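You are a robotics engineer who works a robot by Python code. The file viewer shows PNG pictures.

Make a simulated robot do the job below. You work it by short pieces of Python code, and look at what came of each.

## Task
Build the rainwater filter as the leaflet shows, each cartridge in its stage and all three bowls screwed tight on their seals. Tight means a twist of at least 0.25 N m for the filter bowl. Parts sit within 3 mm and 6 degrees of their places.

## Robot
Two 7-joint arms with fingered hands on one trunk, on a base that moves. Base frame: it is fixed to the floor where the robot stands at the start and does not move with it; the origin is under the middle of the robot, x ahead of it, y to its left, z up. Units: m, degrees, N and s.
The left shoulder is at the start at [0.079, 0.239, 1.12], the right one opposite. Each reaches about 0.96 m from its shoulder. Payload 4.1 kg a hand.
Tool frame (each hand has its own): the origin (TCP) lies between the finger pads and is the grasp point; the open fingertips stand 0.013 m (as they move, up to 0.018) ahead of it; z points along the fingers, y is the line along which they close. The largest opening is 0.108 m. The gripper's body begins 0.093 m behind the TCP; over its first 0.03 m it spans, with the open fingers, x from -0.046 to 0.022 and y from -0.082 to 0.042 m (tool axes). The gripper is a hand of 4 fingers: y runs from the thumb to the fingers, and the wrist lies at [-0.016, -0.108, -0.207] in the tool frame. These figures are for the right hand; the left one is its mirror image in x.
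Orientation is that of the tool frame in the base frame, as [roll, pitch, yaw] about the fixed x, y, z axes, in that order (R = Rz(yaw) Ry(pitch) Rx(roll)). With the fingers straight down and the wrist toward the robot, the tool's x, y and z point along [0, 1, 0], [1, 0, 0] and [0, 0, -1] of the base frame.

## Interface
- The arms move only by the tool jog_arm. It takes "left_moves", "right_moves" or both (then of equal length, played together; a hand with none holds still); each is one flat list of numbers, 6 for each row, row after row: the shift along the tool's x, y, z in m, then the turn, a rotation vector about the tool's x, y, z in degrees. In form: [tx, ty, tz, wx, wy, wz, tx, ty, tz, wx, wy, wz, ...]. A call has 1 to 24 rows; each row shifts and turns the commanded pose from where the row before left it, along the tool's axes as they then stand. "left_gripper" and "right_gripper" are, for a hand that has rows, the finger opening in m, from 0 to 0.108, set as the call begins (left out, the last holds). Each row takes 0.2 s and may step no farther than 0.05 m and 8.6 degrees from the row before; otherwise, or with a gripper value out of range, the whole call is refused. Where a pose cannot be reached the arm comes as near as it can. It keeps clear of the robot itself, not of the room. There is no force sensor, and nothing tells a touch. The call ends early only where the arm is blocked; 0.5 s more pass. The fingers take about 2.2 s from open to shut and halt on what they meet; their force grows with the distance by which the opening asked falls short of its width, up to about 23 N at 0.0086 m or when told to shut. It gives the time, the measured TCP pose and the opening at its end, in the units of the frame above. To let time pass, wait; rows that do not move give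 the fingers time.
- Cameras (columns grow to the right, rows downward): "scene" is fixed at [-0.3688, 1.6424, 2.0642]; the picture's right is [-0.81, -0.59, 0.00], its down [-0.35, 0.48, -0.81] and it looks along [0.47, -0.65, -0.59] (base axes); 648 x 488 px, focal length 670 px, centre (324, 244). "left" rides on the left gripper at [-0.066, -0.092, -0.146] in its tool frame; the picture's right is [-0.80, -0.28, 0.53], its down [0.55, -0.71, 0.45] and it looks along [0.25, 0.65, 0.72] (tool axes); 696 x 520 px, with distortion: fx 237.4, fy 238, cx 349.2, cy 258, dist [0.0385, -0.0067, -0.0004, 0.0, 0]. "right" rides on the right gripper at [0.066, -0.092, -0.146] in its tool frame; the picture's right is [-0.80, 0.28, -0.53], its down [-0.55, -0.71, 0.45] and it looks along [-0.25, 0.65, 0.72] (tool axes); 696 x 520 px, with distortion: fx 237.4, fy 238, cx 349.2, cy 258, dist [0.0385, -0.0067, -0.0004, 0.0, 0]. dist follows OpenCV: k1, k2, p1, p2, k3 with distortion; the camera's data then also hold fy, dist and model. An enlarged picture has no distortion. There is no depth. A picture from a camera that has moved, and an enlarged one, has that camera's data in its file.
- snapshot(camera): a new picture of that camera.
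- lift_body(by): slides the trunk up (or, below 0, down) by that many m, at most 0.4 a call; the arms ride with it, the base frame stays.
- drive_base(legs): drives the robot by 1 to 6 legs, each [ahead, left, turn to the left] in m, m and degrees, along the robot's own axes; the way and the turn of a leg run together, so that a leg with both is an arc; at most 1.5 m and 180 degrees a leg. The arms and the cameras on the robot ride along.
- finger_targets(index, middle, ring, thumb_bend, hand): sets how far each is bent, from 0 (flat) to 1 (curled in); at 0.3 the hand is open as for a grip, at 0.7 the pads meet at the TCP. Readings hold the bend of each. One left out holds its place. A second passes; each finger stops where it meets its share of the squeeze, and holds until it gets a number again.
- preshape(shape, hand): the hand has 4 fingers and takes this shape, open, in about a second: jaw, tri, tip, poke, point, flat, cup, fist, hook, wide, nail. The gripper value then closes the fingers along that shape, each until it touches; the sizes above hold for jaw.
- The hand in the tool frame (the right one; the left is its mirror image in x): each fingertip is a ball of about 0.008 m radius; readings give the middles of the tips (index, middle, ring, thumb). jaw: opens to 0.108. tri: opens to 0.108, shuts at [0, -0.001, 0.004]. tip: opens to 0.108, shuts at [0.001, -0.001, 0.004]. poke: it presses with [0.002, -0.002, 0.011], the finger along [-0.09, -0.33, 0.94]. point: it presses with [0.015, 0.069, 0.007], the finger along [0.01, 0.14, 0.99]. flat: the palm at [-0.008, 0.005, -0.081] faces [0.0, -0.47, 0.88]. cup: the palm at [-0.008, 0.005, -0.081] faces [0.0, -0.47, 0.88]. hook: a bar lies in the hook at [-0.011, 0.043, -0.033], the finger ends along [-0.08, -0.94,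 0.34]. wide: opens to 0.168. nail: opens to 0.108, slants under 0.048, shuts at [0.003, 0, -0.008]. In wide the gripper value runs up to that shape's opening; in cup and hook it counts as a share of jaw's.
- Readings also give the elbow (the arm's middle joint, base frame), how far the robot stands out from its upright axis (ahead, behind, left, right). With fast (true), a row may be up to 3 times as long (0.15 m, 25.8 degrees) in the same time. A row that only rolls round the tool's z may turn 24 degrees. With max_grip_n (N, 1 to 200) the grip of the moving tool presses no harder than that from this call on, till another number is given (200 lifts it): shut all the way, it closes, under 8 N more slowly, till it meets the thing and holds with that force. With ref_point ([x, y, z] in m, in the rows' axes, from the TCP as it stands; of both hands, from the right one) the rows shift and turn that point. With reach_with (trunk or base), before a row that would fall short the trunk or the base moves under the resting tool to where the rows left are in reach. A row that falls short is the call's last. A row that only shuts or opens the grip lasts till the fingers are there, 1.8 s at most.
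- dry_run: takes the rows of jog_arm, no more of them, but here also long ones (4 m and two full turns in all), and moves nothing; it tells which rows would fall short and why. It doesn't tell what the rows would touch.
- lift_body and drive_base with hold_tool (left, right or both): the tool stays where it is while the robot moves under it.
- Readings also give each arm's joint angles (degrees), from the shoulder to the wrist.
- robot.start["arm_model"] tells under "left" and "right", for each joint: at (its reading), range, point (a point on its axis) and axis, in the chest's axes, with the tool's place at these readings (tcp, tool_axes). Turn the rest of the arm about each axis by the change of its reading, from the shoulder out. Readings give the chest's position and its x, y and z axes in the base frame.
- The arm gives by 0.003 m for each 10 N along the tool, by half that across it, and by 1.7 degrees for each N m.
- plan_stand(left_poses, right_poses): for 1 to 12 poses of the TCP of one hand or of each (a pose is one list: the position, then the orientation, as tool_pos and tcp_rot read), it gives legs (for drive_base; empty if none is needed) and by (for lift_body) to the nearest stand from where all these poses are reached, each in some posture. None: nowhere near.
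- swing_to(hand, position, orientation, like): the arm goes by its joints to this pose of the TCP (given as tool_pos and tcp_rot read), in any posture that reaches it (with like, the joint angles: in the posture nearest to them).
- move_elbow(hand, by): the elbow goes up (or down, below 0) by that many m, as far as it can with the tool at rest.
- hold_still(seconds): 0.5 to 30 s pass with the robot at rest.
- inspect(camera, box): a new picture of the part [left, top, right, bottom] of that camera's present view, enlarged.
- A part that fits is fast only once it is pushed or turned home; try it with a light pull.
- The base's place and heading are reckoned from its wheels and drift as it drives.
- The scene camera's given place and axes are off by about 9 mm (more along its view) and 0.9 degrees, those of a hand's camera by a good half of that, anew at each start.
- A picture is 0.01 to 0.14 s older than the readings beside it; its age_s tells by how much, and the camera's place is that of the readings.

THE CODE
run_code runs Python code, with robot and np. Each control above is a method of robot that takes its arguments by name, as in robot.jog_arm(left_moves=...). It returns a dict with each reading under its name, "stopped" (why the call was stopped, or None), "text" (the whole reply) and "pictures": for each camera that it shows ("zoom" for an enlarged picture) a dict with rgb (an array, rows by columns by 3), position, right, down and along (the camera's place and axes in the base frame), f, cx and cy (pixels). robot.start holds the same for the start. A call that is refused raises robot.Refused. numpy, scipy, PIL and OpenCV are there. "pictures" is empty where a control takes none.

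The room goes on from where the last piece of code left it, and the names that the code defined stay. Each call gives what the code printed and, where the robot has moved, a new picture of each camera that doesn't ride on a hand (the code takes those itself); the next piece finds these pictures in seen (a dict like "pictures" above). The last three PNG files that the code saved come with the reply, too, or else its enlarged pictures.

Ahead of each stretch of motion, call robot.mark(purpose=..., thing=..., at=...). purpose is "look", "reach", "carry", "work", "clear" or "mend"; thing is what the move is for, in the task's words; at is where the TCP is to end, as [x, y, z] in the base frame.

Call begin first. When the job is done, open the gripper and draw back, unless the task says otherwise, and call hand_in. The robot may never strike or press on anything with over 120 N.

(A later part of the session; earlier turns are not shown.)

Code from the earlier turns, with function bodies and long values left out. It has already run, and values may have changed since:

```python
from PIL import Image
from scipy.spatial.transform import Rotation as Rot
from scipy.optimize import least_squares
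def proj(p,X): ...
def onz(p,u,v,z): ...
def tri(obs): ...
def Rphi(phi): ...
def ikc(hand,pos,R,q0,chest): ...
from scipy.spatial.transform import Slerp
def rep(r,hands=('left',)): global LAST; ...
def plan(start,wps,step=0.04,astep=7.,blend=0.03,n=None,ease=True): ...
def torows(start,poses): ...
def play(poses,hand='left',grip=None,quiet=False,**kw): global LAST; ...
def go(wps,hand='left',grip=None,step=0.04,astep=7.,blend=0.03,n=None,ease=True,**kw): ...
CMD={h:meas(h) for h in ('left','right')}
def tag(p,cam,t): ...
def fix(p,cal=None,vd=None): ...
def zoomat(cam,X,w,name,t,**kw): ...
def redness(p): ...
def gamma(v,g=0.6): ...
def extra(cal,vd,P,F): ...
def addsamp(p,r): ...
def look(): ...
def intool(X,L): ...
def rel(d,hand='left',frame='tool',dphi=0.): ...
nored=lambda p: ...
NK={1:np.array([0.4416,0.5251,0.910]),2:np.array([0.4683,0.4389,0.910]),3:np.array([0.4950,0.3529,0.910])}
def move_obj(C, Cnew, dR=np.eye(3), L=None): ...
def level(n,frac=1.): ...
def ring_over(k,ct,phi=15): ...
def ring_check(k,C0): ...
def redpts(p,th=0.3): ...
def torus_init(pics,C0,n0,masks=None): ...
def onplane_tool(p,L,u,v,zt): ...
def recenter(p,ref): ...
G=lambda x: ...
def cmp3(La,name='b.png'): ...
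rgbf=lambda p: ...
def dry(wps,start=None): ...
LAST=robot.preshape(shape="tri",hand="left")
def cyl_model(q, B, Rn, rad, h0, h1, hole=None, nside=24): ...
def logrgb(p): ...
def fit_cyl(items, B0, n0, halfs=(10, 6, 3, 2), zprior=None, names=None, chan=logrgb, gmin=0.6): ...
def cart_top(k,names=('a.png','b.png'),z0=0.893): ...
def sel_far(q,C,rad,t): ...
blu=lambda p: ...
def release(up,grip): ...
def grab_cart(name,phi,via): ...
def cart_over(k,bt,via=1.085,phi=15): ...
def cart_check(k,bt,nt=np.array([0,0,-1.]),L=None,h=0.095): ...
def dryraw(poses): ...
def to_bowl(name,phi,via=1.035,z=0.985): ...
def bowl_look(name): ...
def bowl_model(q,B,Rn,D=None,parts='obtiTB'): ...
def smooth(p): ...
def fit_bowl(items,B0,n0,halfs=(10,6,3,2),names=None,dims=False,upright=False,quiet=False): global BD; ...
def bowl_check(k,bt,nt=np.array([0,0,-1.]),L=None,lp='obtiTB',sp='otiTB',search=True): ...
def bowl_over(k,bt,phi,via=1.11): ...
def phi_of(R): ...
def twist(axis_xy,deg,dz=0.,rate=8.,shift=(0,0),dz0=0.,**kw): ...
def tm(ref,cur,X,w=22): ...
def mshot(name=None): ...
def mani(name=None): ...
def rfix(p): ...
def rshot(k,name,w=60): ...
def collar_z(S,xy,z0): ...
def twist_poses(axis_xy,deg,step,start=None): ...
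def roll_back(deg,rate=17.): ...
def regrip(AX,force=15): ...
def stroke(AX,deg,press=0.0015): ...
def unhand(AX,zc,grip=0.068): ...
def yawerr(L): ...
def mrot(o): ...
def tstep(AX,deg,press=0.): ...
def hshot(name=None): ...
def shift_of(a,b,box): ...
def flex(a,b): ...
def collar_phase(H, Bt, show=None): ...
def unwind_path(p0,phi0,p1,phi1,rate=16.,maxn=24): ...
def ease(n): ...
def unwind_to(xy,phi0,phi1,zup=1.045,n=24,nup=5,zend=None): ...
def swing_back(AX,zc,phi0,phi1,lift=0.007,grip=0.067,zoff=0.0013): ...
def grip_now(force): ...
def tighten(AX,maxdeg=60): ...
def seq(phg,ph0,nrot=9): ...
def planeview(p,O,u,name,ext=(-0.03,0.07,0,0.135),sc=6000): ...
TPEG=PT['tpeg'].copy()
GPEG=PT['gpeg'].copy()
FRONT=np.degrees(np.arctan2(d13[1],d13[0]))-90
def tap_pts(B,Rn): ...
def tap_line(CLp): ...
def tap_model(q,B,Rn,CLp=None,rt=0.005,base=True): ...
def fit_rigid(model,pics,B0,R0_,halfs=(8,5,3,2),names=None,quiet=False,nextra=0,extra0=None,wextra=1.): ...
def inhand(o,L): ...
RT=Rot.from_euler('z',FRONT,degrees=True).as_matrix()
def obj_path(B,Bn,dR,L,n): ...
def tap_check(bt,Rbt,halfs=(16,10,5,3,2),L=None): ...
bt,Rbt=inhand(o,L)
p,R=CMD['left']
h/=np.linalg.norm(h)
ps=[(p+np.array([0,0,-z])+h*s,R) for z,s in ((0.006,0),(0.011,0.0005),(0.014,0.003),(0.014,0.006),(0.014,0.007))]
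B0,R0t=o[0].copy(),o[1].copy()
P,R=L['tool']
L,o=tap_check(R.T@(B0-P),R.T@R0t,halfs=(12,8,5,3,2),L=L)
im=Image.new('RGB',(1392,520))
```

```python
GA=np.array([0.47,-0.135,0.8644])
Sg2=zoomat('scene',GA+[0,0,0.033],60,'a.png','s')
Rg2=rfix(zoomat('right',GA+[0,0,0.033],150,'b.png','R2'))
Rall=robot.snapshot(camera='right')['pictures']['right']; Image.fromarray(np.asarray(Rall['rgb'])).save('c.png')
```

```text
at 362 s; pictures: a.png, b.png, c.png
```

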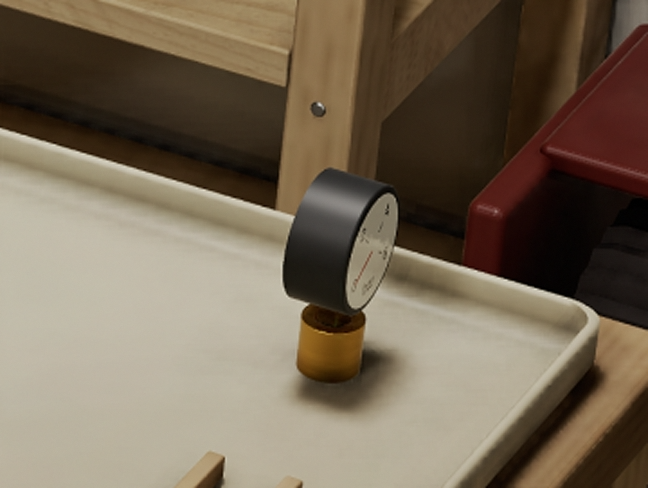

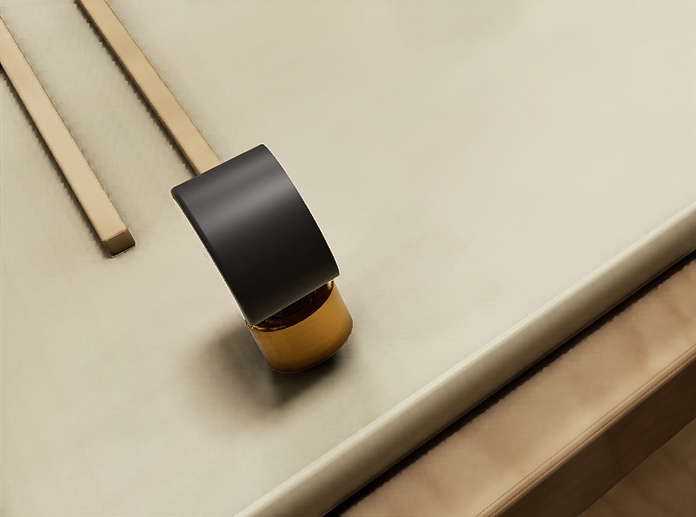

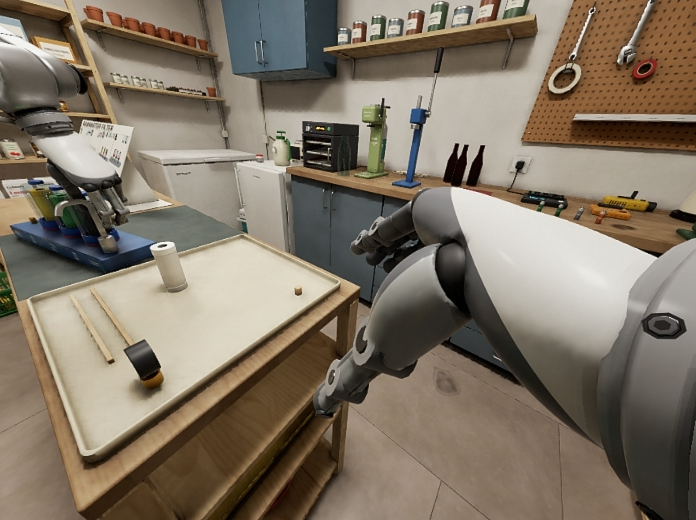

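```python
GP=dict(rb=0.011,hb=0.018,hc=0.044,rd=0.021,f=0.010,b=-0.010)
def disc_pts(q,C,ax,rad,f,b,n=28):
    # outline + visible rims of a cylinder with centre C, axis ax, faces at f (front) and b (back)
    v=q['position']-C; al=v@ax; vp=v-ax*al; D=np.linalg.norm(vp); e1=vp/D; e2=np.cross(ax,e1); a=np.arccos(min(rad/D,0.999))
    P=[];Tn=[]
    for sg in (1,-1):
        e=e1*np.cos(a)+sg*e2*np.sin(a)
        for h in np.linspace(b+0.003,f-0.003,10): P.append(C+ax*h+rad*e);Tn.append(ax)
    for h in (f,b):
        for t in np.linspace(-a*0.9,a*0.9,n):
            e=e1*np.cos(t)+e2*np.sin(t); P.append(C+ax*h+rad*e);Tn.append(np.cross(ax,e))
    return np.array(P),np.array(Tn)
def gauge_model(q,B,Rn,g=None):
    g=GP if g is None else (g if isinstance(g,dict) else dict(zip(('rb','hb','hc','rd','f','b'),g)))
    P,Tn=disc_pts(q,B+Rn[:,2]*g['hc'],Rn[:,0],g['rd'],g['f'],g['b'])
    uv=proj(q,P); tg=proj(q,P+1e-4*Tn)-uv; nr=np.stack([tg[:,1],-tg[:,0]],1); nr/=np.linalg.norm(nr,axis=1)[:,None]
    u2,n2=cyl_model(q,B,Rn,g['rb'],0,g['hb'],None,nside=10)
    return np.r_[uv,u2],np.r_[nr,n2]
# rough start from clicked points
Xb=tri([(fix(Sg2),329,366),(fix(Rg2),312,345)]); print(Xb)
Xc=tri([(fix(Sg2),340,242),(fix(Rg2),256,232)]); print(Xc)
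Zz=rfix(robot.inspect(camera='right',box=[270,270,330,315])['pictures']['zoom']); Image.fromarray(np.asarray(Zz['rgb'])).save('c.png')
print(onz(fix(Sg2),329,366,0.8644), onz(fix(Rg2),312,345,0.8644))
```

```text
(array([ 0.4578, -0.1239,  0.8643]), [0.8, 0.8])
(array([ 0.458, -0.122,  0.91 ]), [0.7, 0.7])
[ 0.4587 -0.1238  0.8644] [ 0.457  -0.1245  0.8644]
at 362 s; pictures: c.png
```

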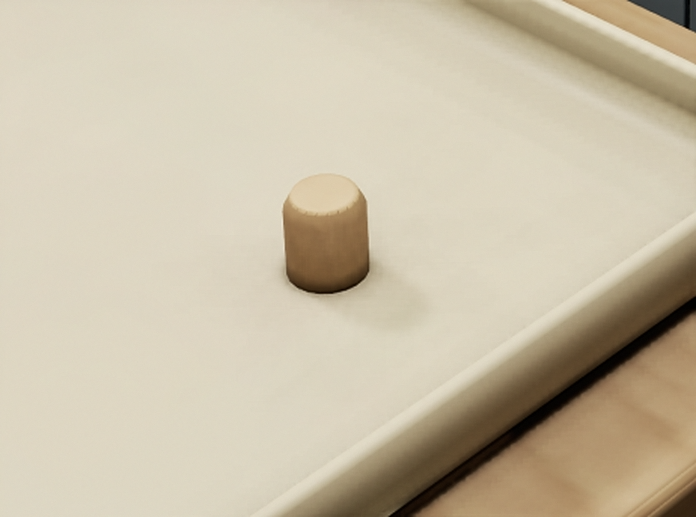

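```python
Rzz=lambda a:Rot.from_euler('z',a,degrees=True).as_matrix()
g0=np.array([0.011,0.018,0.045,0.021,0.010,-0.010])
og=fit_rigid(gauge_model,[Sg2,Rg2],np.array([0.458,-0.1235,0.8644]),Rzz(208),halfs=(14,10,6,4,3,2),names=['a.png','b.png'],nextra=6,extra0=g0,wextra=0.3)
print(np.round((g0+og[3])*1000,2))
```

```text
fit [ 0.4574 -0.1224  0.8654] tilt [ 1.62 -0.71] yaw -174.29 res 0.49 [97, 119]
[10.22 18.   44.4  21.   12.21 -7.84]
at 362 s; pictures: a.png, b.png
```

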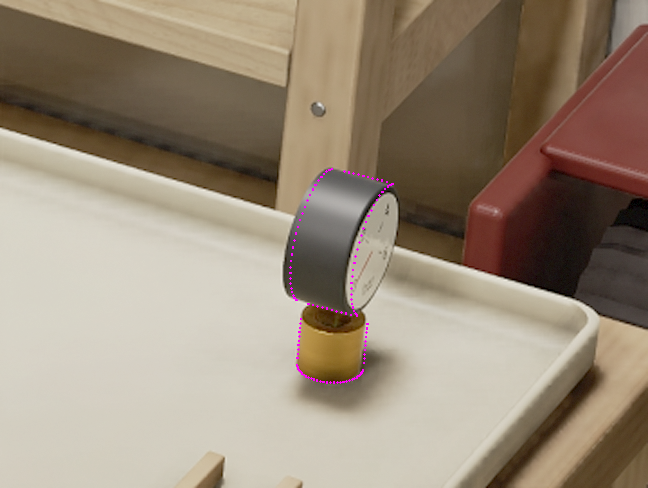

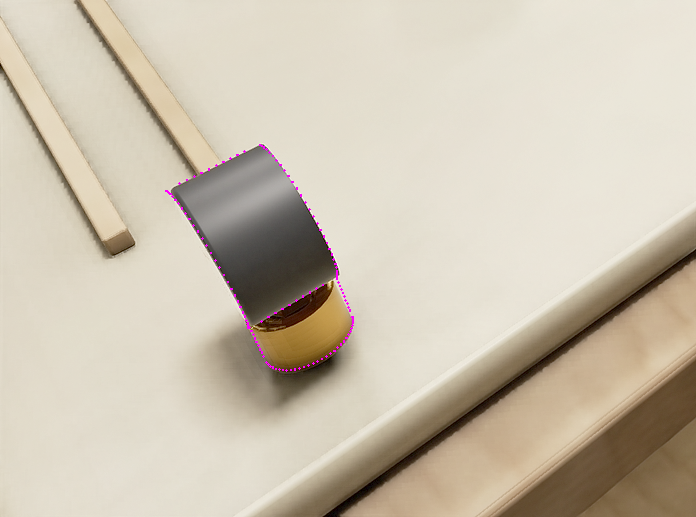

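```python
GK=('rb','hb','hc','rd','f','b','rw')
GP=dict(rb=0.0105,hb=0.018,hc=0.045,rd=0.021,f=0.010,b=-0.010,rw=0.019)
def gauge_pts(q,B,Rn,g,side,n=28):
    C=B+Rn[:,2]*g['hc']; ax=Rn[:,0]; rad=g['rd']; f=g['f']; b=g['b']
    v=q['position']-C; al=v@ax; vp=v-ax*al; D=np.linalg.norm(vp); e1=vp/D; e2=np.cross(ax,e1); a=np.arccos(min(rad/D,0.999))
    P=[];Tn=[]
    for sg in (1,-1):
        e=e1*np.cos(a)+sg*e2*np.sin(a)
        for h in np.linspace(b+0.003,f-0.003,10): P.append(C+ax*h+rad*e);Tn.append(ax)
    for h,vis in ((f-0.0005,side>0),(b+0.0005,side<0)):
        ts=np.linspace(a*1.1,2*np.pi-a*1.1,n) if vis else np.linspace(-a*0.9,a*0.9,n)
        for t in ts:
            e=e1*np.cos(t)+e2*np.sin(t); P.append(C+ax*h+rad*e);Tn.append(np.cross(ax,e))
    if side>0:
        for t in np.linspace(-a*0.95,a*0.95,n):
            e=e1*np.cos(t)+e2*np.sin(t); P.append(C+ax*f+g['rw']*e);Tn.append(np.cross(ax,e))
    return np.array(P),np.array(Tn)
SIDE={}
def gauge_model(q,B,Rn,g=None):
    g=GP if g is None else (g if isinstance(g,dict) else dict(zip(GK,g)))
    key=tuple(np.round(q['position'],4))
    if key not in SIDE:
        al=(q['position']-B-Rn[:,2]*g['hc'])@Rn[:,0]; SIDE[key]=1 if al>g['f']+0.004 else (-1 if al<g['b']-0.004 else 0)
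    P,Tn=gauge_pts(q,B,Rn,g,SIDE[key])
    uv=proj(q,P); tg=proj(q,P+1e-4*Tn)-uv; nr=np.stack([tg[:,1],-tg[:,0]],1); nr/=np.linalg.norm(nr,axis=1)[:,None]
    u2,n2=cyl_model(q,B,Rn,g['rb'],0,g['hb'],None,nside=10)
    return np.r_[uv,u2],np.r_[nr,n2]
g0=np.array([GP[k] for k in GK])
for y0 in (186,192,198):
    SIDE.clear()
    og=fit_rigid(gauge_model,[Sg2,Rg2],np.array([0.4578,-0.1232,0.8644]),Rzz(y0),halfs=(10,6,4,3,2),names=['a.png','b.png'],nextra=7,extra0=g0,wextra=0.5)
    print(np.round((g0+og[3])*1000,2),round(og[2]),SIDE.values())
```

```text
fit [ 0.4575 -0.1218  0.8656] tilt [-0.57 -1.32] yaw -176.81 res 0.52 [142, 153]
[ 10.17  18.    44.13  20.99   9.76 -10.85  21.22] 736 dict_values([1, 1])
fit [ 0.4575 -0.1218  0.8656] tilt [-0.58 -1.38] yaw -176.78 res 0.51 [141, 153]
[ 10.14  18.    44.16  20.99   9.73 -10.89  21.23] 735 dict_values([1, 1])
fit [ 0.4574 -0.122   0.8655] tilt [ 0.86 -1.02] yaw -177.79 res 0.49 [150, 145]
[ 10.16  18.    44.26  20.98  10.23 -10.2   18.73] 742 dict_values([1, 1])
at 362 s; pictures: a.png, b.png
```

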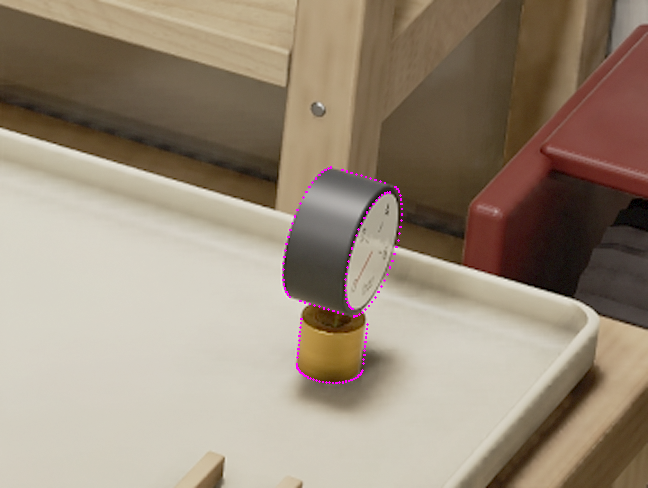

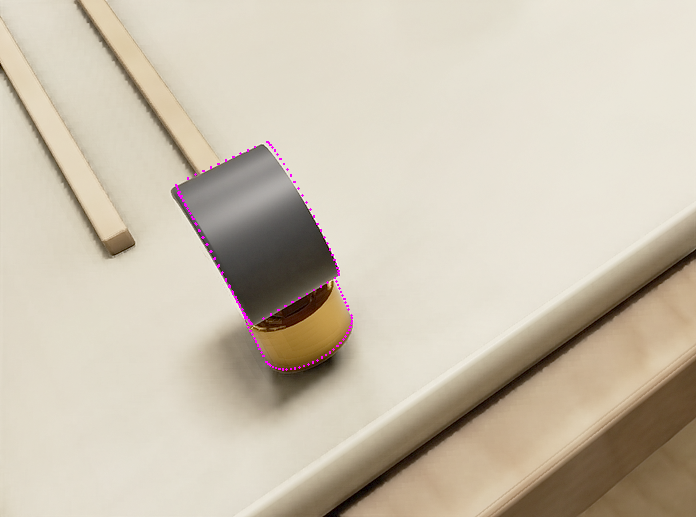

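```python
qR=fix(Rg2); v=qR['position']-np.array([0.4475,-0.123,0.909]); print(qR['position'],np.degrees(np.arctan2(v[1],v[0])), 'edge-on yaw',np.degrees(np.arctan2(v[1],v[0]))-90+360)
# ellipse of white dial in the scene picture
import cv2
rgb=np.asarray(Sg2['rgb']).astype(float); gray=rgb.mean(2)
sub=np.zeros_like(gray,np.uint8); m=(gray>110); m[:185]=0; m[315:]=0; m[:,:340]=0; m[:,399:]=0
n_,lab=cv2.connectedComponents(m.astype(np.uint8)); k=lab[250,380]; mm=(lab==k).astype(np.uint8)
cs,_=cv2.findContours(mm,cv2.RETR_EXTERNAL,cv2.CHAIN_APPROX_NONE); c=max(cs,key=len)[:,0,:].astype(float)+0.5
print(len(c),cv2.fitEllipse(c.astype(np.float32)))
qS=fix(Sg2)
def rs(x):
    C=np.array([x[0],-0.123,x[1]]); Rn=Rzz(x[2]); t=np.linspace(0,2*np.pi,720); uv=proj(qS,C+(x[3]+0.0004)*0+x[3]*(np.outer(np.cos(t),Rn[:,1])+np.outer(np.sin(t),Rn[:,2])))
    return np.sqrt(((c[:,None,:]-uv[None])**2).sum(2)).min(1)
s=least_squares(rs,[0.4475,0.909,185,0.019],x_scale=[.001,.001,2,.001],loss='soft_l1'); print(s.x,np.median(s.fun))
Image.fromarray((mm*255)).crop((300,160,420,330)).resize((480,680)).save('c.png')
```

```text
[ 0.4568 -0.437   1.1761] -88.30429203948377 edge-on yaw 181.69570796051624
379 ((375.3414306640625, 260.3997497558594), (52.8216667175293, 120.04930877685547), 3.7847297191619873)
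[  0.4481   0.9086 185.3579   0.0193] 1.1945079734043538
at 362 s; pictures: c.png
```

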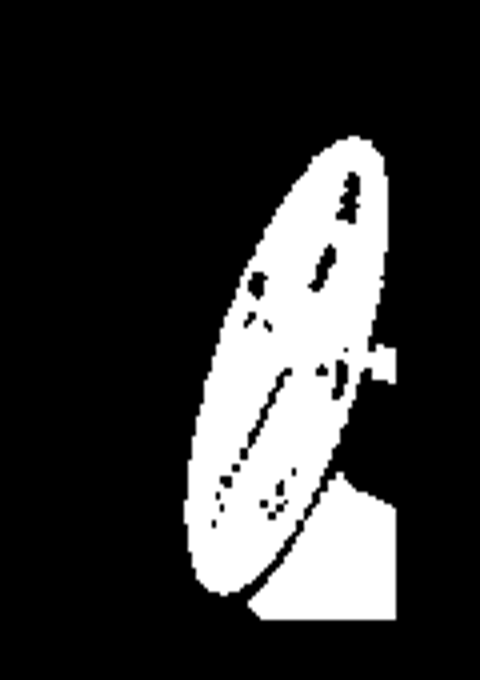

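```python
GB=np.array([0.4578,-0.1228,0.8644]); GYAW=185.
p,R=CMD['left']
Rg=Rphi(GYAW-180)
pre=GB+np.array([0,0,0.045+0.004+0.055])
wps=[(p+[0,0,0.075],R),(np.array([0.475,0.10,1.065]),Rot.from_matrix(np.array([R,Rg])).mean([0.35,0.65]).as_matrix()),(pre+[0,0,0.05],Rg),(pre,Rg)]
ps=plan(CMD['left'],wps,step=0.045,astep=7,blend=0.03)
print(len(ps)); 
for a,b in ps: print(np.round(a,3),np.round(Rot.from_matrix(b).as_euler('xyz',degrees=True),1))
print(dryraw(ps))
print(dryraw(ps+[(pre-[0,0,0.055],Rg),(pre+[0,0,0.12],Rg),(GPEG+[0,0,0.2],Rphi(17.2)),(GPEG+[0,0,0.025],Rphi(17.2))]))
S0=tag(robot.snapshot(camera='scene')['pictures']['scene'],'scene','s')
print('leaflet foot',onz(fix(S0),261,310,0.86),onz(fix(S0),161,421,0.86))
```

```text
17
[0.497 0.283 0.999] [-158.8   -7.8   23.1]
[0.496 0.283 1.036] [-158.8   -7.8   23.1]
[0.495 0.267 1.058] [-159.8   -8.1   26.3]
[0.492 0.247 1.06 ] [-162.    -8.5   32.9]
[0.489 0.222 1.061] [-164.2   -8.6   39.6]
[0.486 0.197 1.062] [-166.4   -8.4   46.2]
[0.483 0.172 1.063] [-168.6   -8.    52.9]
[0.481 0.147 1.063] [-170.7   -7.4   59.5]
[0.478 0.122 1.064] [-172.7   -6.5   66.1]
[0.475 0.094 1.063] [-174.6   -5.4   72.4]
[0.471 0.052 1.055] [-175.8   -4.5   77. ]
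[0.468 0.01  1.046] [-176.9   -3.5   81.4]
[ 0.465 -0.032  1.037] [-178.    -2.5   85.7]
[ 0.462 -0.075  1.028] [-179.    -1.4   90.1]
[ 0.459 -0.111  1.017] [180.   0.  95.]
[ 0.458 -0.123  0.983] [180.   0.  95.]
[ 0.458 -0.123  0.968] [180.   0.  95.]
left hand would fall short: row 9, 10, 11, 12, 13, 14, 15 (row 9: joint 5, 7 at its end (1 is at the shoulder); short by 0.01 m and 3.0 degrees; another posture of the arm reaches the last pose; with reach_with the robot looks for a place from which the rows are in reach)
left hand would fall short: row 9, 10, 11, 12, 13, 14, 15, 16, 17, 18, 19, 20 (row 9: joint 5, 7 at its end (1 is at the shoulder); short by 0.01 m and 3.0 degrees; another posture of the arm reaches the last pose; with reach_with the robot looks for a place from which the rows are in reach)
leaflet foot [0.5477 0.6635 0.86  ] [0.4906 1.0754 0.86  ]
at 362 s; pictures: scene
```

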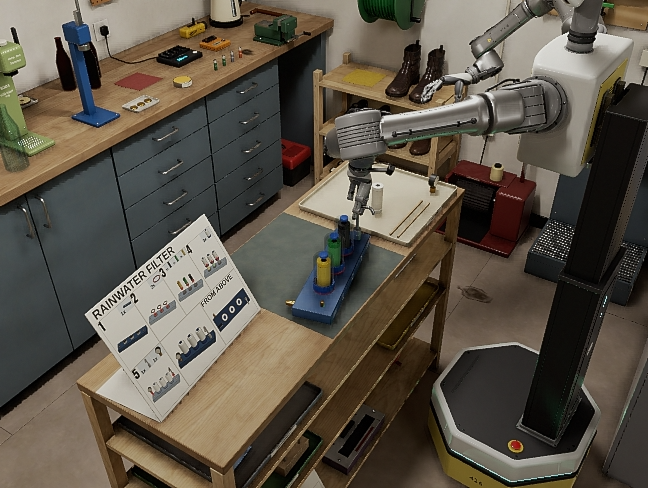

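```python
am=robot.start['arm_model']['left']
print(am if not isinstance(am,dict) else {k:(v if k!='joints' else [(j['at'],j['range']) for j in v]) for k,v in am.items()})
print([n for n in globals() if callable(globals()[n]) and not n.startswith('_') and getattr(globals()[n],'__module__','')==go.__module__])
print(robot.dry_run(left_moves=torows(CMD['left'],ps))['text'])
```

```text
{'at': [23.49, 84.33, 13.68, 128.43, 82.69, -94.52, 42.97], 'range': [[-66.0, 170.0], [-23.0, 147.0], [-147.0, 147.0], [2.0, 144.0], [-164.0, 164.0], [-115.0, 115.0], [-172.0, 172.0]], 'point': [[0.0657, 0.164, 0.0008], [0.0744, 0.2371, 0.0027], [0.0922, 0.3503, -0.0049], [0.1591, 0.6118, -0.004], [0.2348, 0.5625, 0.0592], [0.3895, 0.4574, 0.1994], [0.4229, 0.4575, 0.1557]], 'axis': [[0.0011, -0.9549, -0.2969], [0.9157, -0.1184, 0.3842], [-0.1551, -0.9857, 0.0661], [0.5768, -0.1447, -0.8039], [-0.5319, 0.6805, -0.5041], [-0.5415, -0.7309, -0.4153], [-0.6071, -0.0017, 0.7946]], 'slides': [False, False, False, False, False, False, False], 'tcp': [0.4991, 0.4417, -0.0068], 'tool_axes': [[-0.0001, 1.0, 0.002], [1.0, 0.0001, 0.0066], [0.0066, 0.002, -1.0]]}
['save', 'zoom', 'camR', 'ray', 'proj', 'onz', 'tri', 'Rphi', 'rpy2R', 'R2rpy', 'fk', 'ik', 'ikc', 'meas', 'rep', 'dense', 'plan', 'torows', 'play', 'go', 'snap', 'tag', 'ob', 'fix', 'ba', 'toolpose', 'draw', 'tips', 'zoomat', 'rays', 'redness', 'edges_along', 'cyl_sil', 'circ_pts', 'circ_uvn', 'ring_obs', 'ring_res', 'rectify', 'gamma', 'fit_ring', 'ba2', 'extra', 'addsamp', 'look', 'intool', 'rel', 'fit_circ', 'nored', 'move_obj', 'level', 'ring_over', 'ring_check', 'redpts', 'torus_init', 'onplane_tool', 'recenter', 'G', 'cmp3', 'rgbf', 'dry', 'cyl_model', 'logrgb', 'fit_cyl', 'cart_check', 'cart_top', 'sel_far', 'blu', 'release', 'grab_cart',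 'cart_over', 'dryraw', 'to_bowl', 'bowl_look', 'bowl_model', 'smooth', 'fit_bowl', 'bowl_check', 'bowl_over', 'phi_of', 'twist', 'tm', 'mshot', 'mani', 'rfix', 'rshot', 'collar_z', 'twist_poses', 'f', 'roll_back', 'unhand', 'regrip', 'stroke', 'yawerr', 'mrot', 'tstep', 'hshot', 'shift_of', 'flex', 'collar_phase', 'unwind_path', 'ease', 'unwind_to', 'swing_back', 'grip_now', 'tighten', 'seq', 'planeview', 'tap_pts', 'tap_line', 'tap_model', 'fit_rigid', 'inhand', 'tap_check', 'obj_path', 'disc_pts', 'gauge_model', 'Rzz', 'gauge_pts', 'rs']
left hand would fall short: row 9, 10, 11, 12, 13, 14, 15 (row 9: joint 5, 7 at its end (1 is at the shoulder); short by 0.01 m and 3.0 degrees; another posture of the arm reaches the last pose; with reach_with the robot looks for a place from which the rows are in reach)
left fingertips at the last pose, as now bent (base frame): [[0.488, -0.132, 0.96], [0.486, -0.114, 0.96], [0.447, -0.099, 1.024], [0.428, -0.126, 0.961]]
at 362 s; pictures: scene
```

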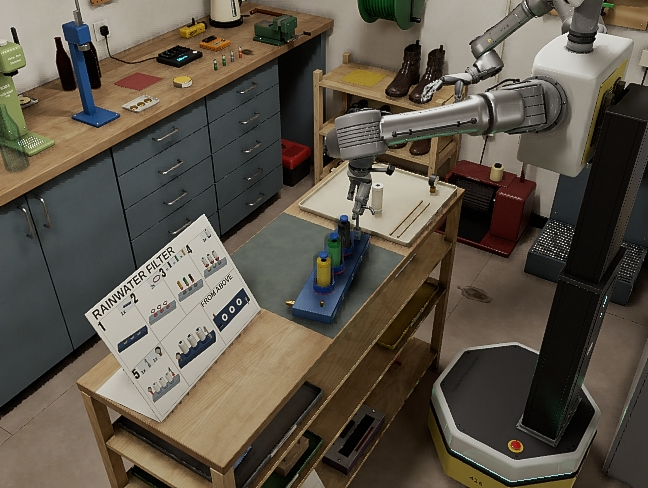

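```python
ch=LAST['chest position']; qn=np.array(LAST['left_joint angles'])
p,R=CMD['left']; ph0=phi_of(R); print('phi now',ph0)
Rl=Rphi(ph0).T@R  # lean
def pathA(phi1,n=20):
    s=ease(n); out=[]
    for x in s:
        out.append((p+[0,0,0.075]+(pre+[0,0,0.03]-p-[0,0,0.075])*x,Rphi(ph0+(phi1-ph0)*x)@Rot.from_rotvec(Rot.from_matrix(Rl).as_rotvec()*(1-x)).as_matrix()))
    return out
for phi1 in (5,-175,-355):
    q=qn.copy(); worst=99; we=0
    for a,b in pathA(phi1):
        q,e,m=ikc('left',a,b,q,ch); worst=min(worst,m); we=max(we,e)
    q,e,m=ikc('left',pre-[0,0,0.055],Rphi(phi1),q,ch)
    print(phi1,'pick',np.round(q),round(e,1),'margin',round(worst,1),round(we,1))
    for x in np.linspace(0,1,12):
        q,e,m=ikc('left',pre+[0,0,0.12]+(GPEG+[0,0,0.18]-pre-[0,0,0.12])*x,Rphi(phi1+12.2*x),q,ch); worst=min(worst,m); we=max(we,e)
    q,e,m=ikc('left',GPEG+[0,0,0.03],Rphi(phi1+12.2),q,ch)
    print('   place',np.round(q),round(e,1),'margin',round(worst,1),round(we,1))
```

```text
phi now -63.86152162281634
5 pick [ -23.  -21.  -14.  103. -162.   37.  156.] 37.1 margin 2.0 39.8
   place [  -6.   16.   53.  103. -146.   80.  150.] 0.0 margin 2.0 47.6
-175 pick [ 71.   2. -98.  46. -59.  80.  53.] 0.0 margin 10.3 0.0
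   place [  53.   77. -100.   63.  -61.   83.    2.] 0.0 margin 10.3 0.0
-355 pick [  89.   -0. -112.   89. -131.   73.  -48.] 0.0 margin 14.7 0.0
   place [   4.   97.  -47.  103. -148.   22. -102.] 0.0 margin 2.0 3.5
at 362 s; pictures: none, as the robot has not moved
```

```python
def Rlean(phi,lean): return Rphi(phi)@Rot.from_euler('y',lean,degrees=True).as_matrix()
for phi1,lean in ((-175,0),(-175,12),(-175,-12),(-355,0)):
    seqp=[(p+[0,0,0.075],R)]+pathA(phi1,8)[1:-1]+[(pre+[0,0,0.03],Rlean(phi1,lean)),(pre-[0,0,0.055],Rlean(phi1,lean)),(pre+[0,0,0.13],Rlean(phi1,lean)),(np.array([0.40,0.25,1.10]),Rlean(phi1+6,lean)),(GPEG+[0,0,0.18],Rlean(phi1+12.2,lean)),(GPEG+[0,0,0.025],Rlean(phi1+12.2,lean))]
    print(phi1,lean,'wrist dir',np.round(-Rlean(phi1,lean)[:,2],2),dryraw(seqp))
Ra0=rfix(tag(robot.snapshot(camera='right')['pictures']['right'],'right','R2'))
Sl=zoomat('scene',np.array([0.6,0.7,1.0]),160,'a.png','s'); Rl_=rfix(zoomat('right',np.array([0.6,0.7,1.0]),120,'b.png','R2'))
```

```text
-175 0 wrist dir [-0. -0.  1.] every row is in reach
-175 12 wrist dir [-0.02  0.21  0.98] every row is in reach
-175 -12 wrist dir [ 0.02 -0.21  0.98] every row is in reach
-355 0 wrist dir [-0. -0.  1.] left hand would fall short: row 11, 12 (row 11: joint 4 at its end (1 is at the shoulder); short by 0.067 m and 1.0 degrees; another posture of the arm reaches the last pose; with reach_with the robot looks for a place from which the rows are in reach)
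at 362 s; pictures: scene, a.png, b.png
```

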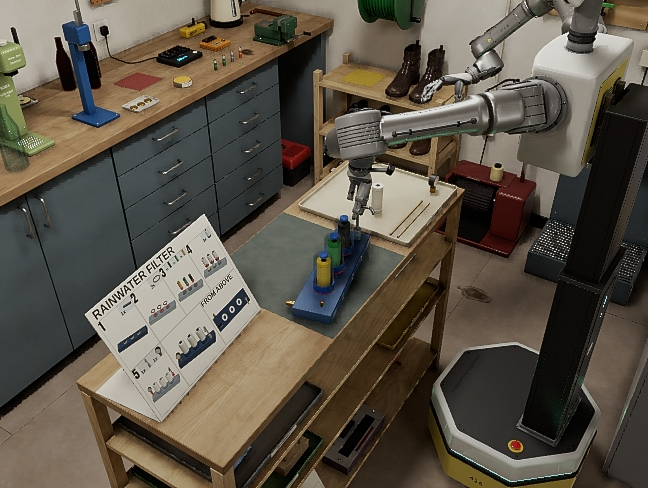

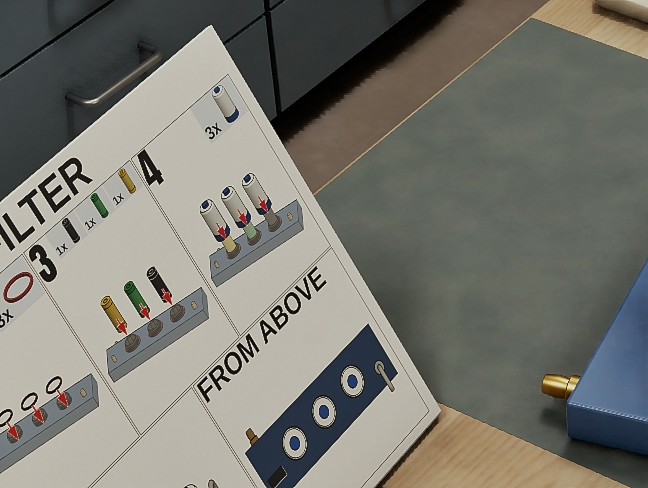

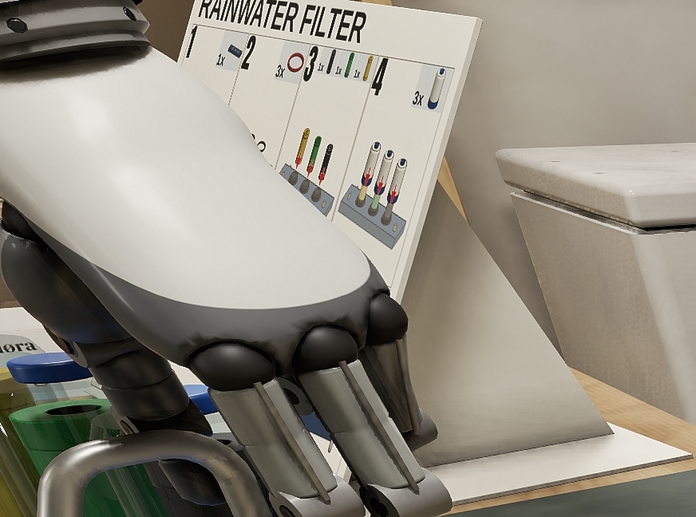

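```python
top=tri([(fix(Sl),210,25),(fix(Rl_),477,18)]); foot=onz(fix(Sl),440,412,0.86); print(top,foot)
foot2=np.array([0.4906,1.0754,0.86]); nrm=np.cross(top[0]-foot,foot2-foot); nrm/=np.linalg.norm(nrm); nrm*=-np.sign(nrm[0]); print('leaflet normal',nrm)
for lean in (0,10):
    Rr=Rlean(-162.8,lean); T=GPEG+[0,0,-0.016+0.049]
    for nm,x in (('wrist',[0.016,-0.108,-0.207]),('cam',[-0.066,-0.092,-0.146]),('thumb base',[-0.02,-0.082,-0.1]),('ring low',[0.028,0.0,-0.03]),('ring',[0.028,-0.008,-0.06]),('body',[0.051,-0.03,-0.093])):
        X=T+Rr@np.array(x); print(lean,nm,np.round(X,3),'to leaflet plane',round((X-foot)@nrm,3),'to bowl 1 axis',round(np.linalg.norm(X[:2]-np.array(NK[1])[:2]),3))
```

```text
(array([0.6928, 0.6898, 1.1254]), [0.4, 0.4]) [0.5498 0.6625 0.86  ]
leaflet normal [-0.8681 -0.1244  0.4806]
0 wrist [0.51  0.602 1.15 ] to leaflet plane 0.181 to bowl 1 axis 0.103
0 cam [0.47  0.676 1.089] to leaflet plane 0.177 to bowl 1 axis 0.154
0 thumb base [0.474 0.629 1.043] to leaflet plane 0.158 to bowl 1 axis 0.109
0 ring low [0.41  0.559 0.973] to leaflet plane 0.188 to bowl 1 axis 0.046
0 ring [0.418 0.561 1.003] to leaflet plane 0.196 to bowl 1 axis 0.043
0 body [0.446 0.546 1.036] to leaflet plane 0.189 to bowl 1 axis 0.021
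10 wrist [0.499 0.637 1.15 ] to leaflet plane 0.186 to bowl 1 axis 0.126
10 cam [0.463 0.699 1.075] to leaflet plane 0.174 to bowl 1 axis 0.175
10 thumb base [0.469 0.645 1.038] to leaflet plane 0.157 to bowl 1 axis 0.123
10 ring low [0.409 0.564 0.977] to leaflet plane 0.191 to bowl 1 axis 0.051
10 ring [0.415 0.572 1.007] to leaflet plane 0.199 to bowl 1 axis 0.054
10 body [0.441 0.562 1.043] to leaflet plane 0.195 to bowl 1 axis 0.037
at 362 s; pictures: none, as the robot has not moved
```

```python
Rg=Rlean(-175,10)
p,R=CMD['left']
GC=GB+np.array([0,0,0.045])
pre=GC+np.array([0,0,0.004+0.052])
Rm=Slerp([0,1],Rot.from_matrix(np.array([R,Rg])))
wps=[(p+[0,0,0.078],R),(np.array([0.475,0.09,1.06]),Rm(0.58).as_matrix()),(pre+[0,0.005,0.04],Rg),(pre,Rg)]
ps=plan(CMD['left'],wps,step=0.045,astep=8.2,blend=[0.022,0.06,0.03])
print(len(ps),dryraw(ps))
for a,b in ps[:6]: print(np.round(a,3),round(phi_of(b),1))
assert 'every row' in dryraw(ps)
robot.mark(purpose='reach',thing='gauge',at=[float(v) for v in pre])
play(ps)
L=look()
La=zoomat('left',GB+[0,0,0.035],200,'a.png',L['tag']); Ra=rfix(zoomat('right',GB+[0,0,0.05],150,'b.png','R2')); Sa=zoomat('scene',GB+[0,0,0.05],70,'c.png','s')
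```

```text
19 every row is in reach
[0.497 0.283 0.999] -63.9
[0.497 0.283 1.035] -63.9
[0.495 0.271 1.061] -67.0
[0.493 0.251 1.062] -75.0
[0.49  0.228 1.062] -83.0
[0.488 0.205 1.061] -90.8
t=366.6 left pos [ 0.4577 -0.1265  0.9603] rot [-179.9, -9.8, -85.4] w 0.0414 | err mm [-0.1 -3.7 -5.1] deg [ 0.21 -0.08 -0.38] | q [70.3, 11.2, -87.8, 60.9, -63.6, 77.0, 55.2] stopped None
L115 tool [ 0.4577 -0.1267  0.961 ] off mm [-0.1 -3.9 -4.4] deg [ 0.16 -0.1  -0.38] diff [ 0.   0.3 -1.4]
at 367 s; pictures: scene, a.png, b.png, c.png
```

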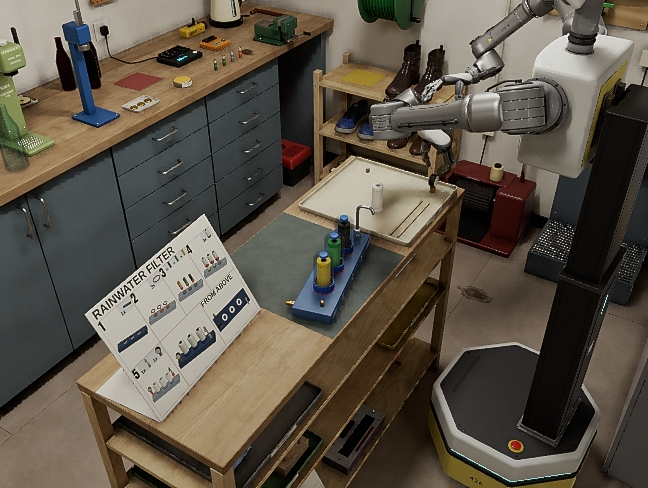

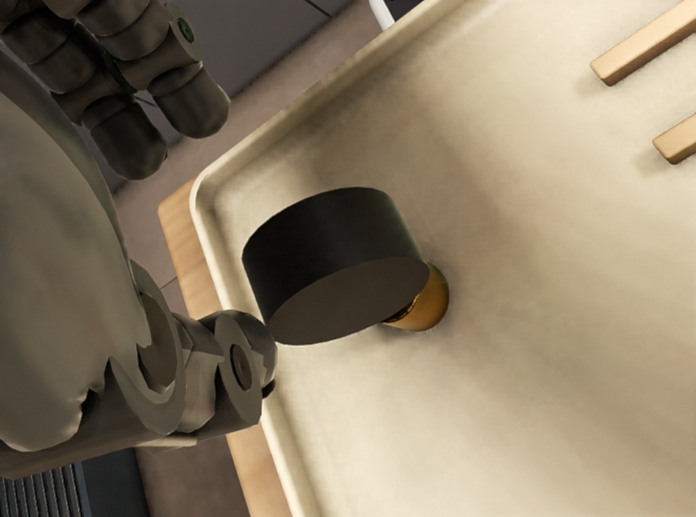

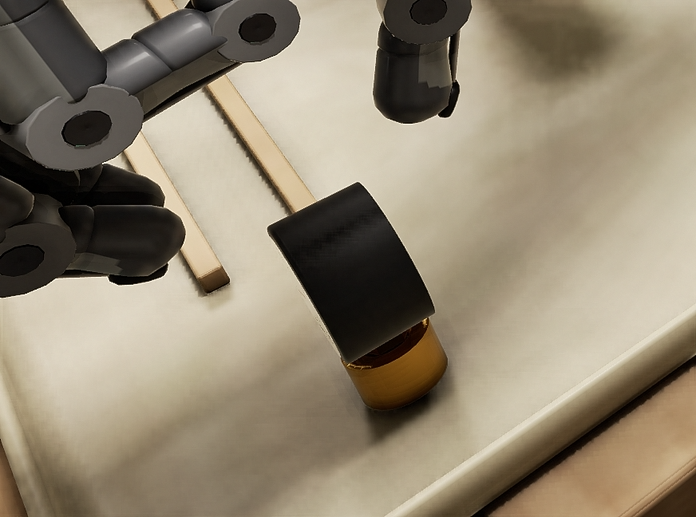

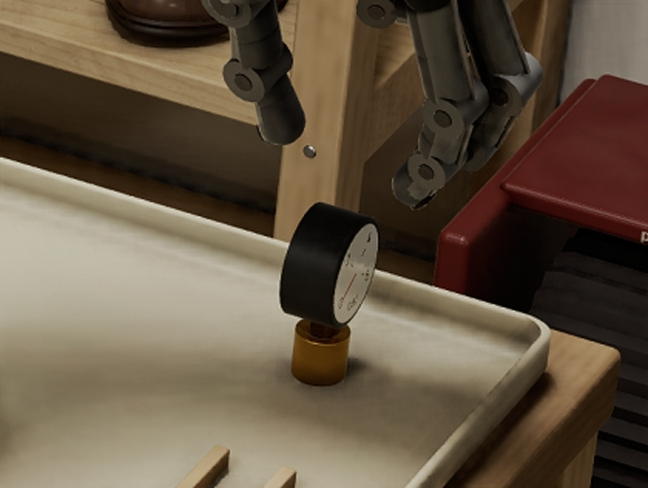

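```python
SIDE.clear()
g0=np.array([0.0102,0.018,0.0445,0.021,0.010,-0.010,0.0192])
Rn0=Rzz(185)
og=fit_rigid(gauge_model,[La,Sa],GB,Rn0,halfs=(14,10,6,4,3,2),names=['a.png','c.png'],nextra=7,extra0=g0,wextra=1.0)
print(np.round((g0+og[3])*1000,2),SIDE.values())
og3=fit_rigid(gauge_model,[La,Sa,Ra],GB,Rn0,halfs=(14,10,6,4,3,2),names=[None,None,'b.png'],nextra=7,extra0=g0,wextra=1.0)
print(np.round((g0+og3[3])*1000,2),SIDE.values())
print('centre in tool',np.round(intool(og[0]+og[1][:,2]*0.0445,L)*1000,1))
St=zoomat('scene',TPEG+[-0.015,0,0.04],100,None or 't1.png','s'); Rt=rfix(zoomat('right',TPEG+[-0.015,0,0.04],110,'t2.png','R2'))
ot=fit_rigid(tap_model,[St,Rt],np.array([0.4962,0.2802,0.894]),RT,halfs=(10,6,4,3,2))
for n_ in 'abc': Image.open(n_+'.png').save(n_+'2.png')
```

```text
fit [ 0.4597 -0.1241  0.8638] tilt [-0.01 -0.31] yaw -175.6 res 0.39 [122, 154]
[ 10.17  18.    44.27  20.67  10.13 -10.4   18.35] dict_values([-1, 1])
fit [ 0.4586 -0.1236  0.8644] tilt [-0.41 -0.22] yaw -176.94 res 0.46 [65, 154, 154]
[  9.99  18.    44.75  20.72   9.72 -10.85  18.87] dict_values([-1, 1, 1])
centre in tool [-11.2  -2.1  51.5]
fit [0.4962 0.2802 0.8942] tilt [0.02 0.19] yaw -164.39 res 0.38 [142, 58]
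at 367 s; pictures: a2.png, b2.png, c2.png
```

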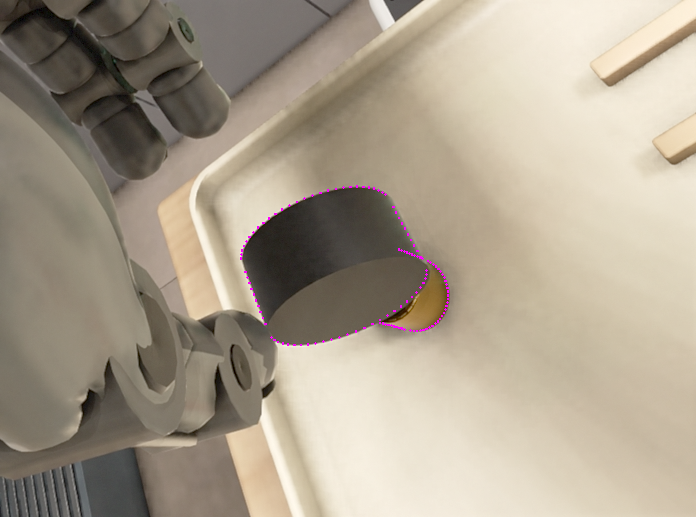

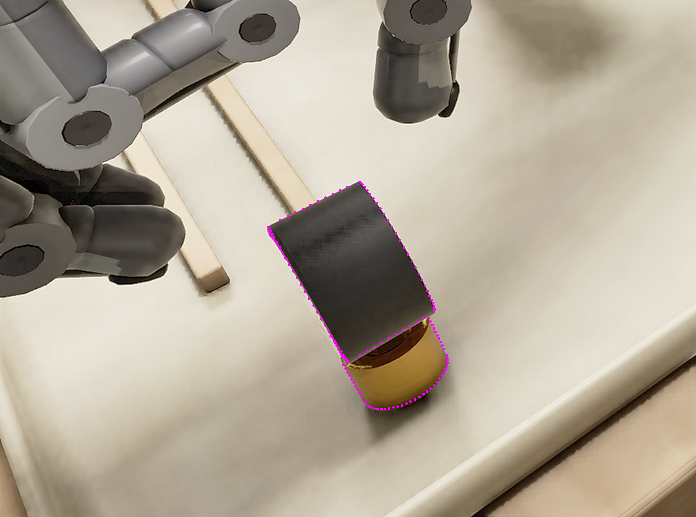

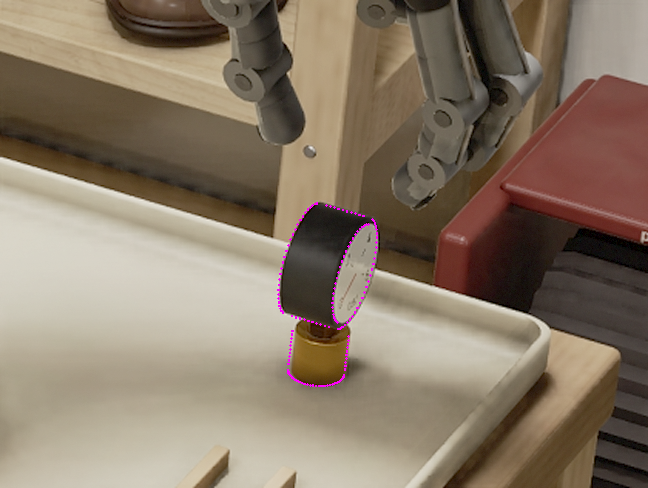

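```python
GP=dict(rb=0.0101,hb=0.018,hc=0.0444,rd=0.0208,f=0.0101,b=-0.0104,rw=0.0187)
C=og[0]+og[1][:,2]*GP['hc']; GB1=og[0].copy(); RG1=og[1].copy()
P,Rm_=L['tool']; p,R=CMD['left']
Rt_=Rlean(-175.6,10)
dRc=Rt_@Rm_.T
tgt=C-Rt_@np.array([0.0,-0.0003,0.0055])
cm=(p+(tgt-P),dRc@R)
print(np.round(cm[0],4))
robot.mark(purpose='reach',thing='gauge',at=[float(v) for v in tgt])
go([cm],n=5)
L=look(); print('centre in tool',np.round(intool(C,L)*1000,1))
```

```text
[ 0.4594 -0.1195  0.9181]
t=368.6 left pos [ 0.459  -0.1218  0.914 ] rot [-179.8, -9.8, -85.3] w 0.0414 | err mm [-0.4 -2.3 -4.1] deg [ 0.37 -0.28 -0.04] | q [66.9, 8.7, -89.6, 54.7, -64.6, 75.8, 50.3] stopped None
L116 tool [ 0.4587 -0.1222  0.9143] off mm [-0.7 -2.7 -3.8] deg [ 0.32 -0.23 -0.05] diff [ 0.5  0.8 -0.6]
centre in tool [ 1.1 -0.8  6.3]
at 369 s; pictures: scene
```

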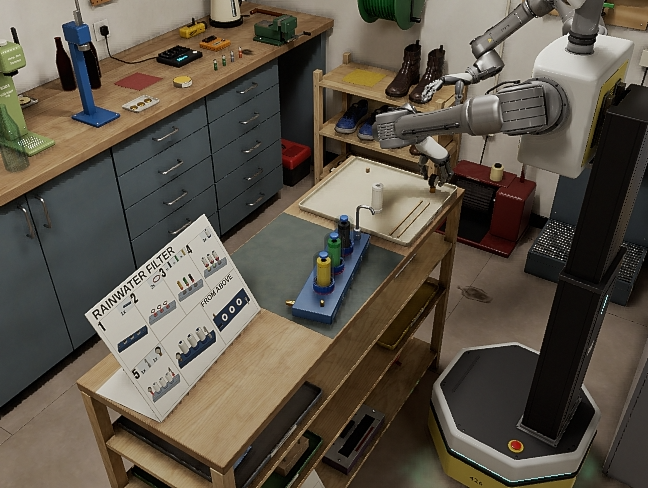

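```python
robot.mark(purpose='reach',thing='gauge',at=[float(v) for v in tgt])
r=robot.jog_arm(left_moves=[0,0,0,0,0,0],left_gripper=0.0,max_grip_n=15); LAST=r; rep(r,('left',)); print(r['left_fingertips'])
def gauge_check(bt,Rbt,halfs=(12,8,5,3,2),L=None,right=True,ref=None,wr=150):
    L=L or look(); P,R=L['tool']; B0=P+R@bt; R1=R@Rbt; SIDE.clear()
    La=zoomat('left',B0+R1@[0,0,0.03],200,'a.png',L['tag']); Sa=zoomat('scene',B0+R1@[0,0,0.03],70,'c.png','s')
    Ra=rfix(zoomat('right',B0+R1@[0,0,0.03],wr,'b.png','R2'))
    o=fit_rigid(gauge_model,[La,Sa]+([Ra] if right else []),B0,R1,halfs=halfs,names=['a.png','c.png','b.png']); L.update(La=La,Sa=Sa,Ra=Ra)
    print('in tool',np.round(inhand(o,L)[0]*1000,1),'base-peg',np.round((o[0]-GPEG)*1000,1),'yaw err',round((np.degrees(np.arctan2(o[1][1,0],o[1][0,0]))-FRONT+180)%360-180,2)); return L,o
L=look(); P,R=L['tool']
L,o=gauge_check(R.T@(GB1-P),R.T@RG1,L=L,right=False)
```

```text
t=370.3 left pos [ 0.459  -0.1213  0.9139] rot [-179.8, -9.8, -85.4] w 0.0163 | err mm [-0.4 -1.8 -4.2] deg [ 0.37 -0.28 -0.14] | q [66.9, 8.7, -89.6, 54.7, -64.6, 75.9, 50.2] stopped None
[[-0.0088, 0.0139, 0.0039], [0.0103, 0.0127, 0.0042], [0.0268, -0.0077, -0.0615], [0.0003, -0.0181, 0.0031]]
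L117 tool [ 0.4587 -0.1217  0.9142] off mm [-0.7 -2.2 -3.9] deg [ 0.33 -0.21 -0.11] diff [ 0.6  0.8 -0.6]
fit [ 0.459  -0.1236  0.865 ] tilt [2.41 0.6 ] yaw -173.34 res 0.29 [94, 149]
in tool [-6.5 -0.  48.8] base-peg [  57.  -709.3  -44.9] yaw err -10.57
at 370 s; pictures: scene, b.png, a.png, c.png
```

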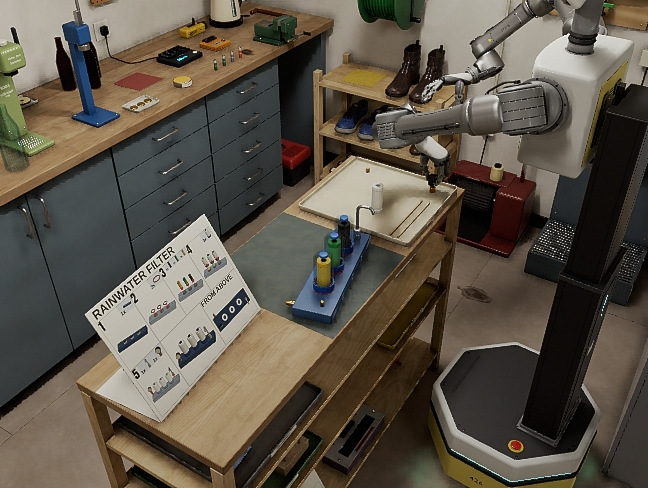

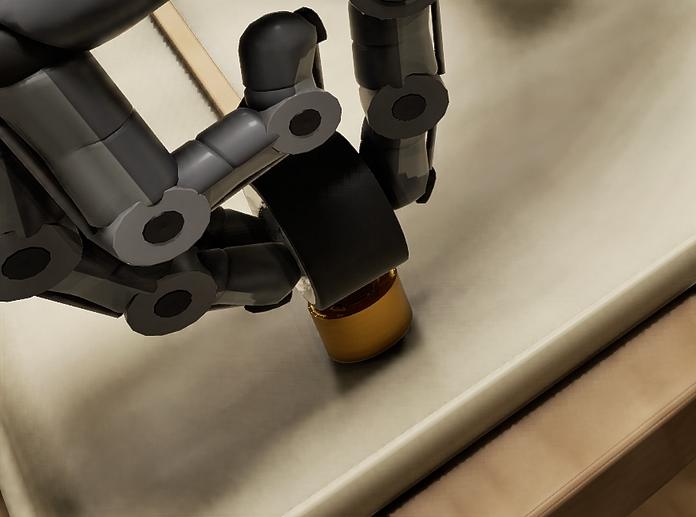

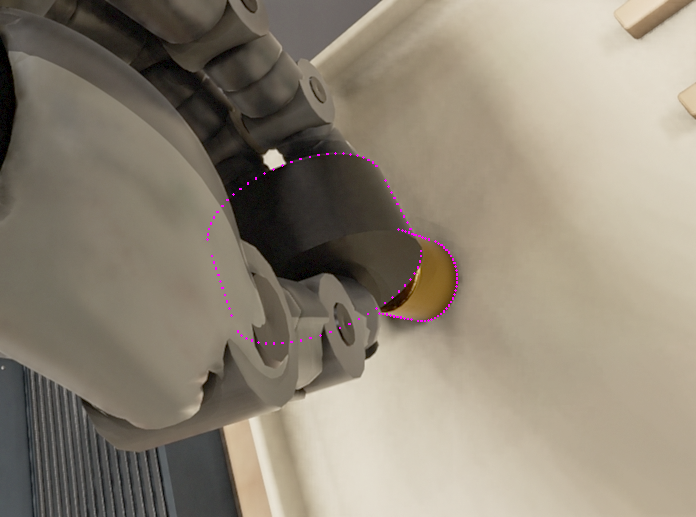

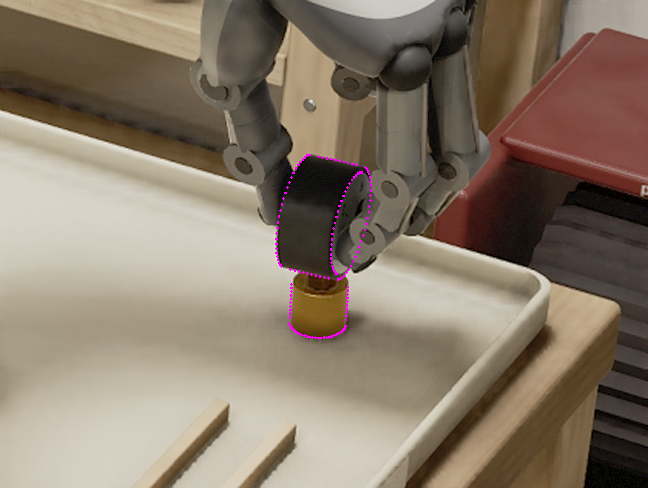

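```python
bt,Rbt=inhand(o,L)
robot.mark(purpose='carry',thing='gauge',at=[float(GPEG[0]),float(GPEG[1]),0.943])
go([rel([0,0,0.06],frame='base')],n=5)
L,o=gauge_check(bt,Rbt,right=False)
print(LAST['left_fingertips'])
```

```text
t=371.8 left pos [ 0.4608 -0.1225  0.975 ] rot [179.8, -10.1, -85.2] w 0.0138 | err mm [ 1.4 -3.  -3.1] deg [ 0.04  0.09 -0.01] | q [71.0, 12.5, -87.1, 62.6, -63.0, 77.5, 55.8] stopped None
L118 tool [ 0.4607 -0.1224  0.9745] off mm [ 1.3 -2.9 -3.5] deg [ 0.07  0.09 -0.05] diff [ 0.2 -0.1  0.9]
fit [ 0.4602 -0.1249  0.9239] tilt [2.35 0.6 ] yaw -172.25 res 0.41 [92, 146]
in tool [-6.5  0.5 50.3] base-peg [  58.2 -710.6   13.9] yaw err -9.48
[[-0.0102, 0.0137, 0.0039], [0.0103, 0.0127, 0.0042], [0.0285, -0.0045, -0.0701], [0.0003, -0.0181, 0.0031]]
at 372 s; pictures: scene, b.png, a.png, c.png
```

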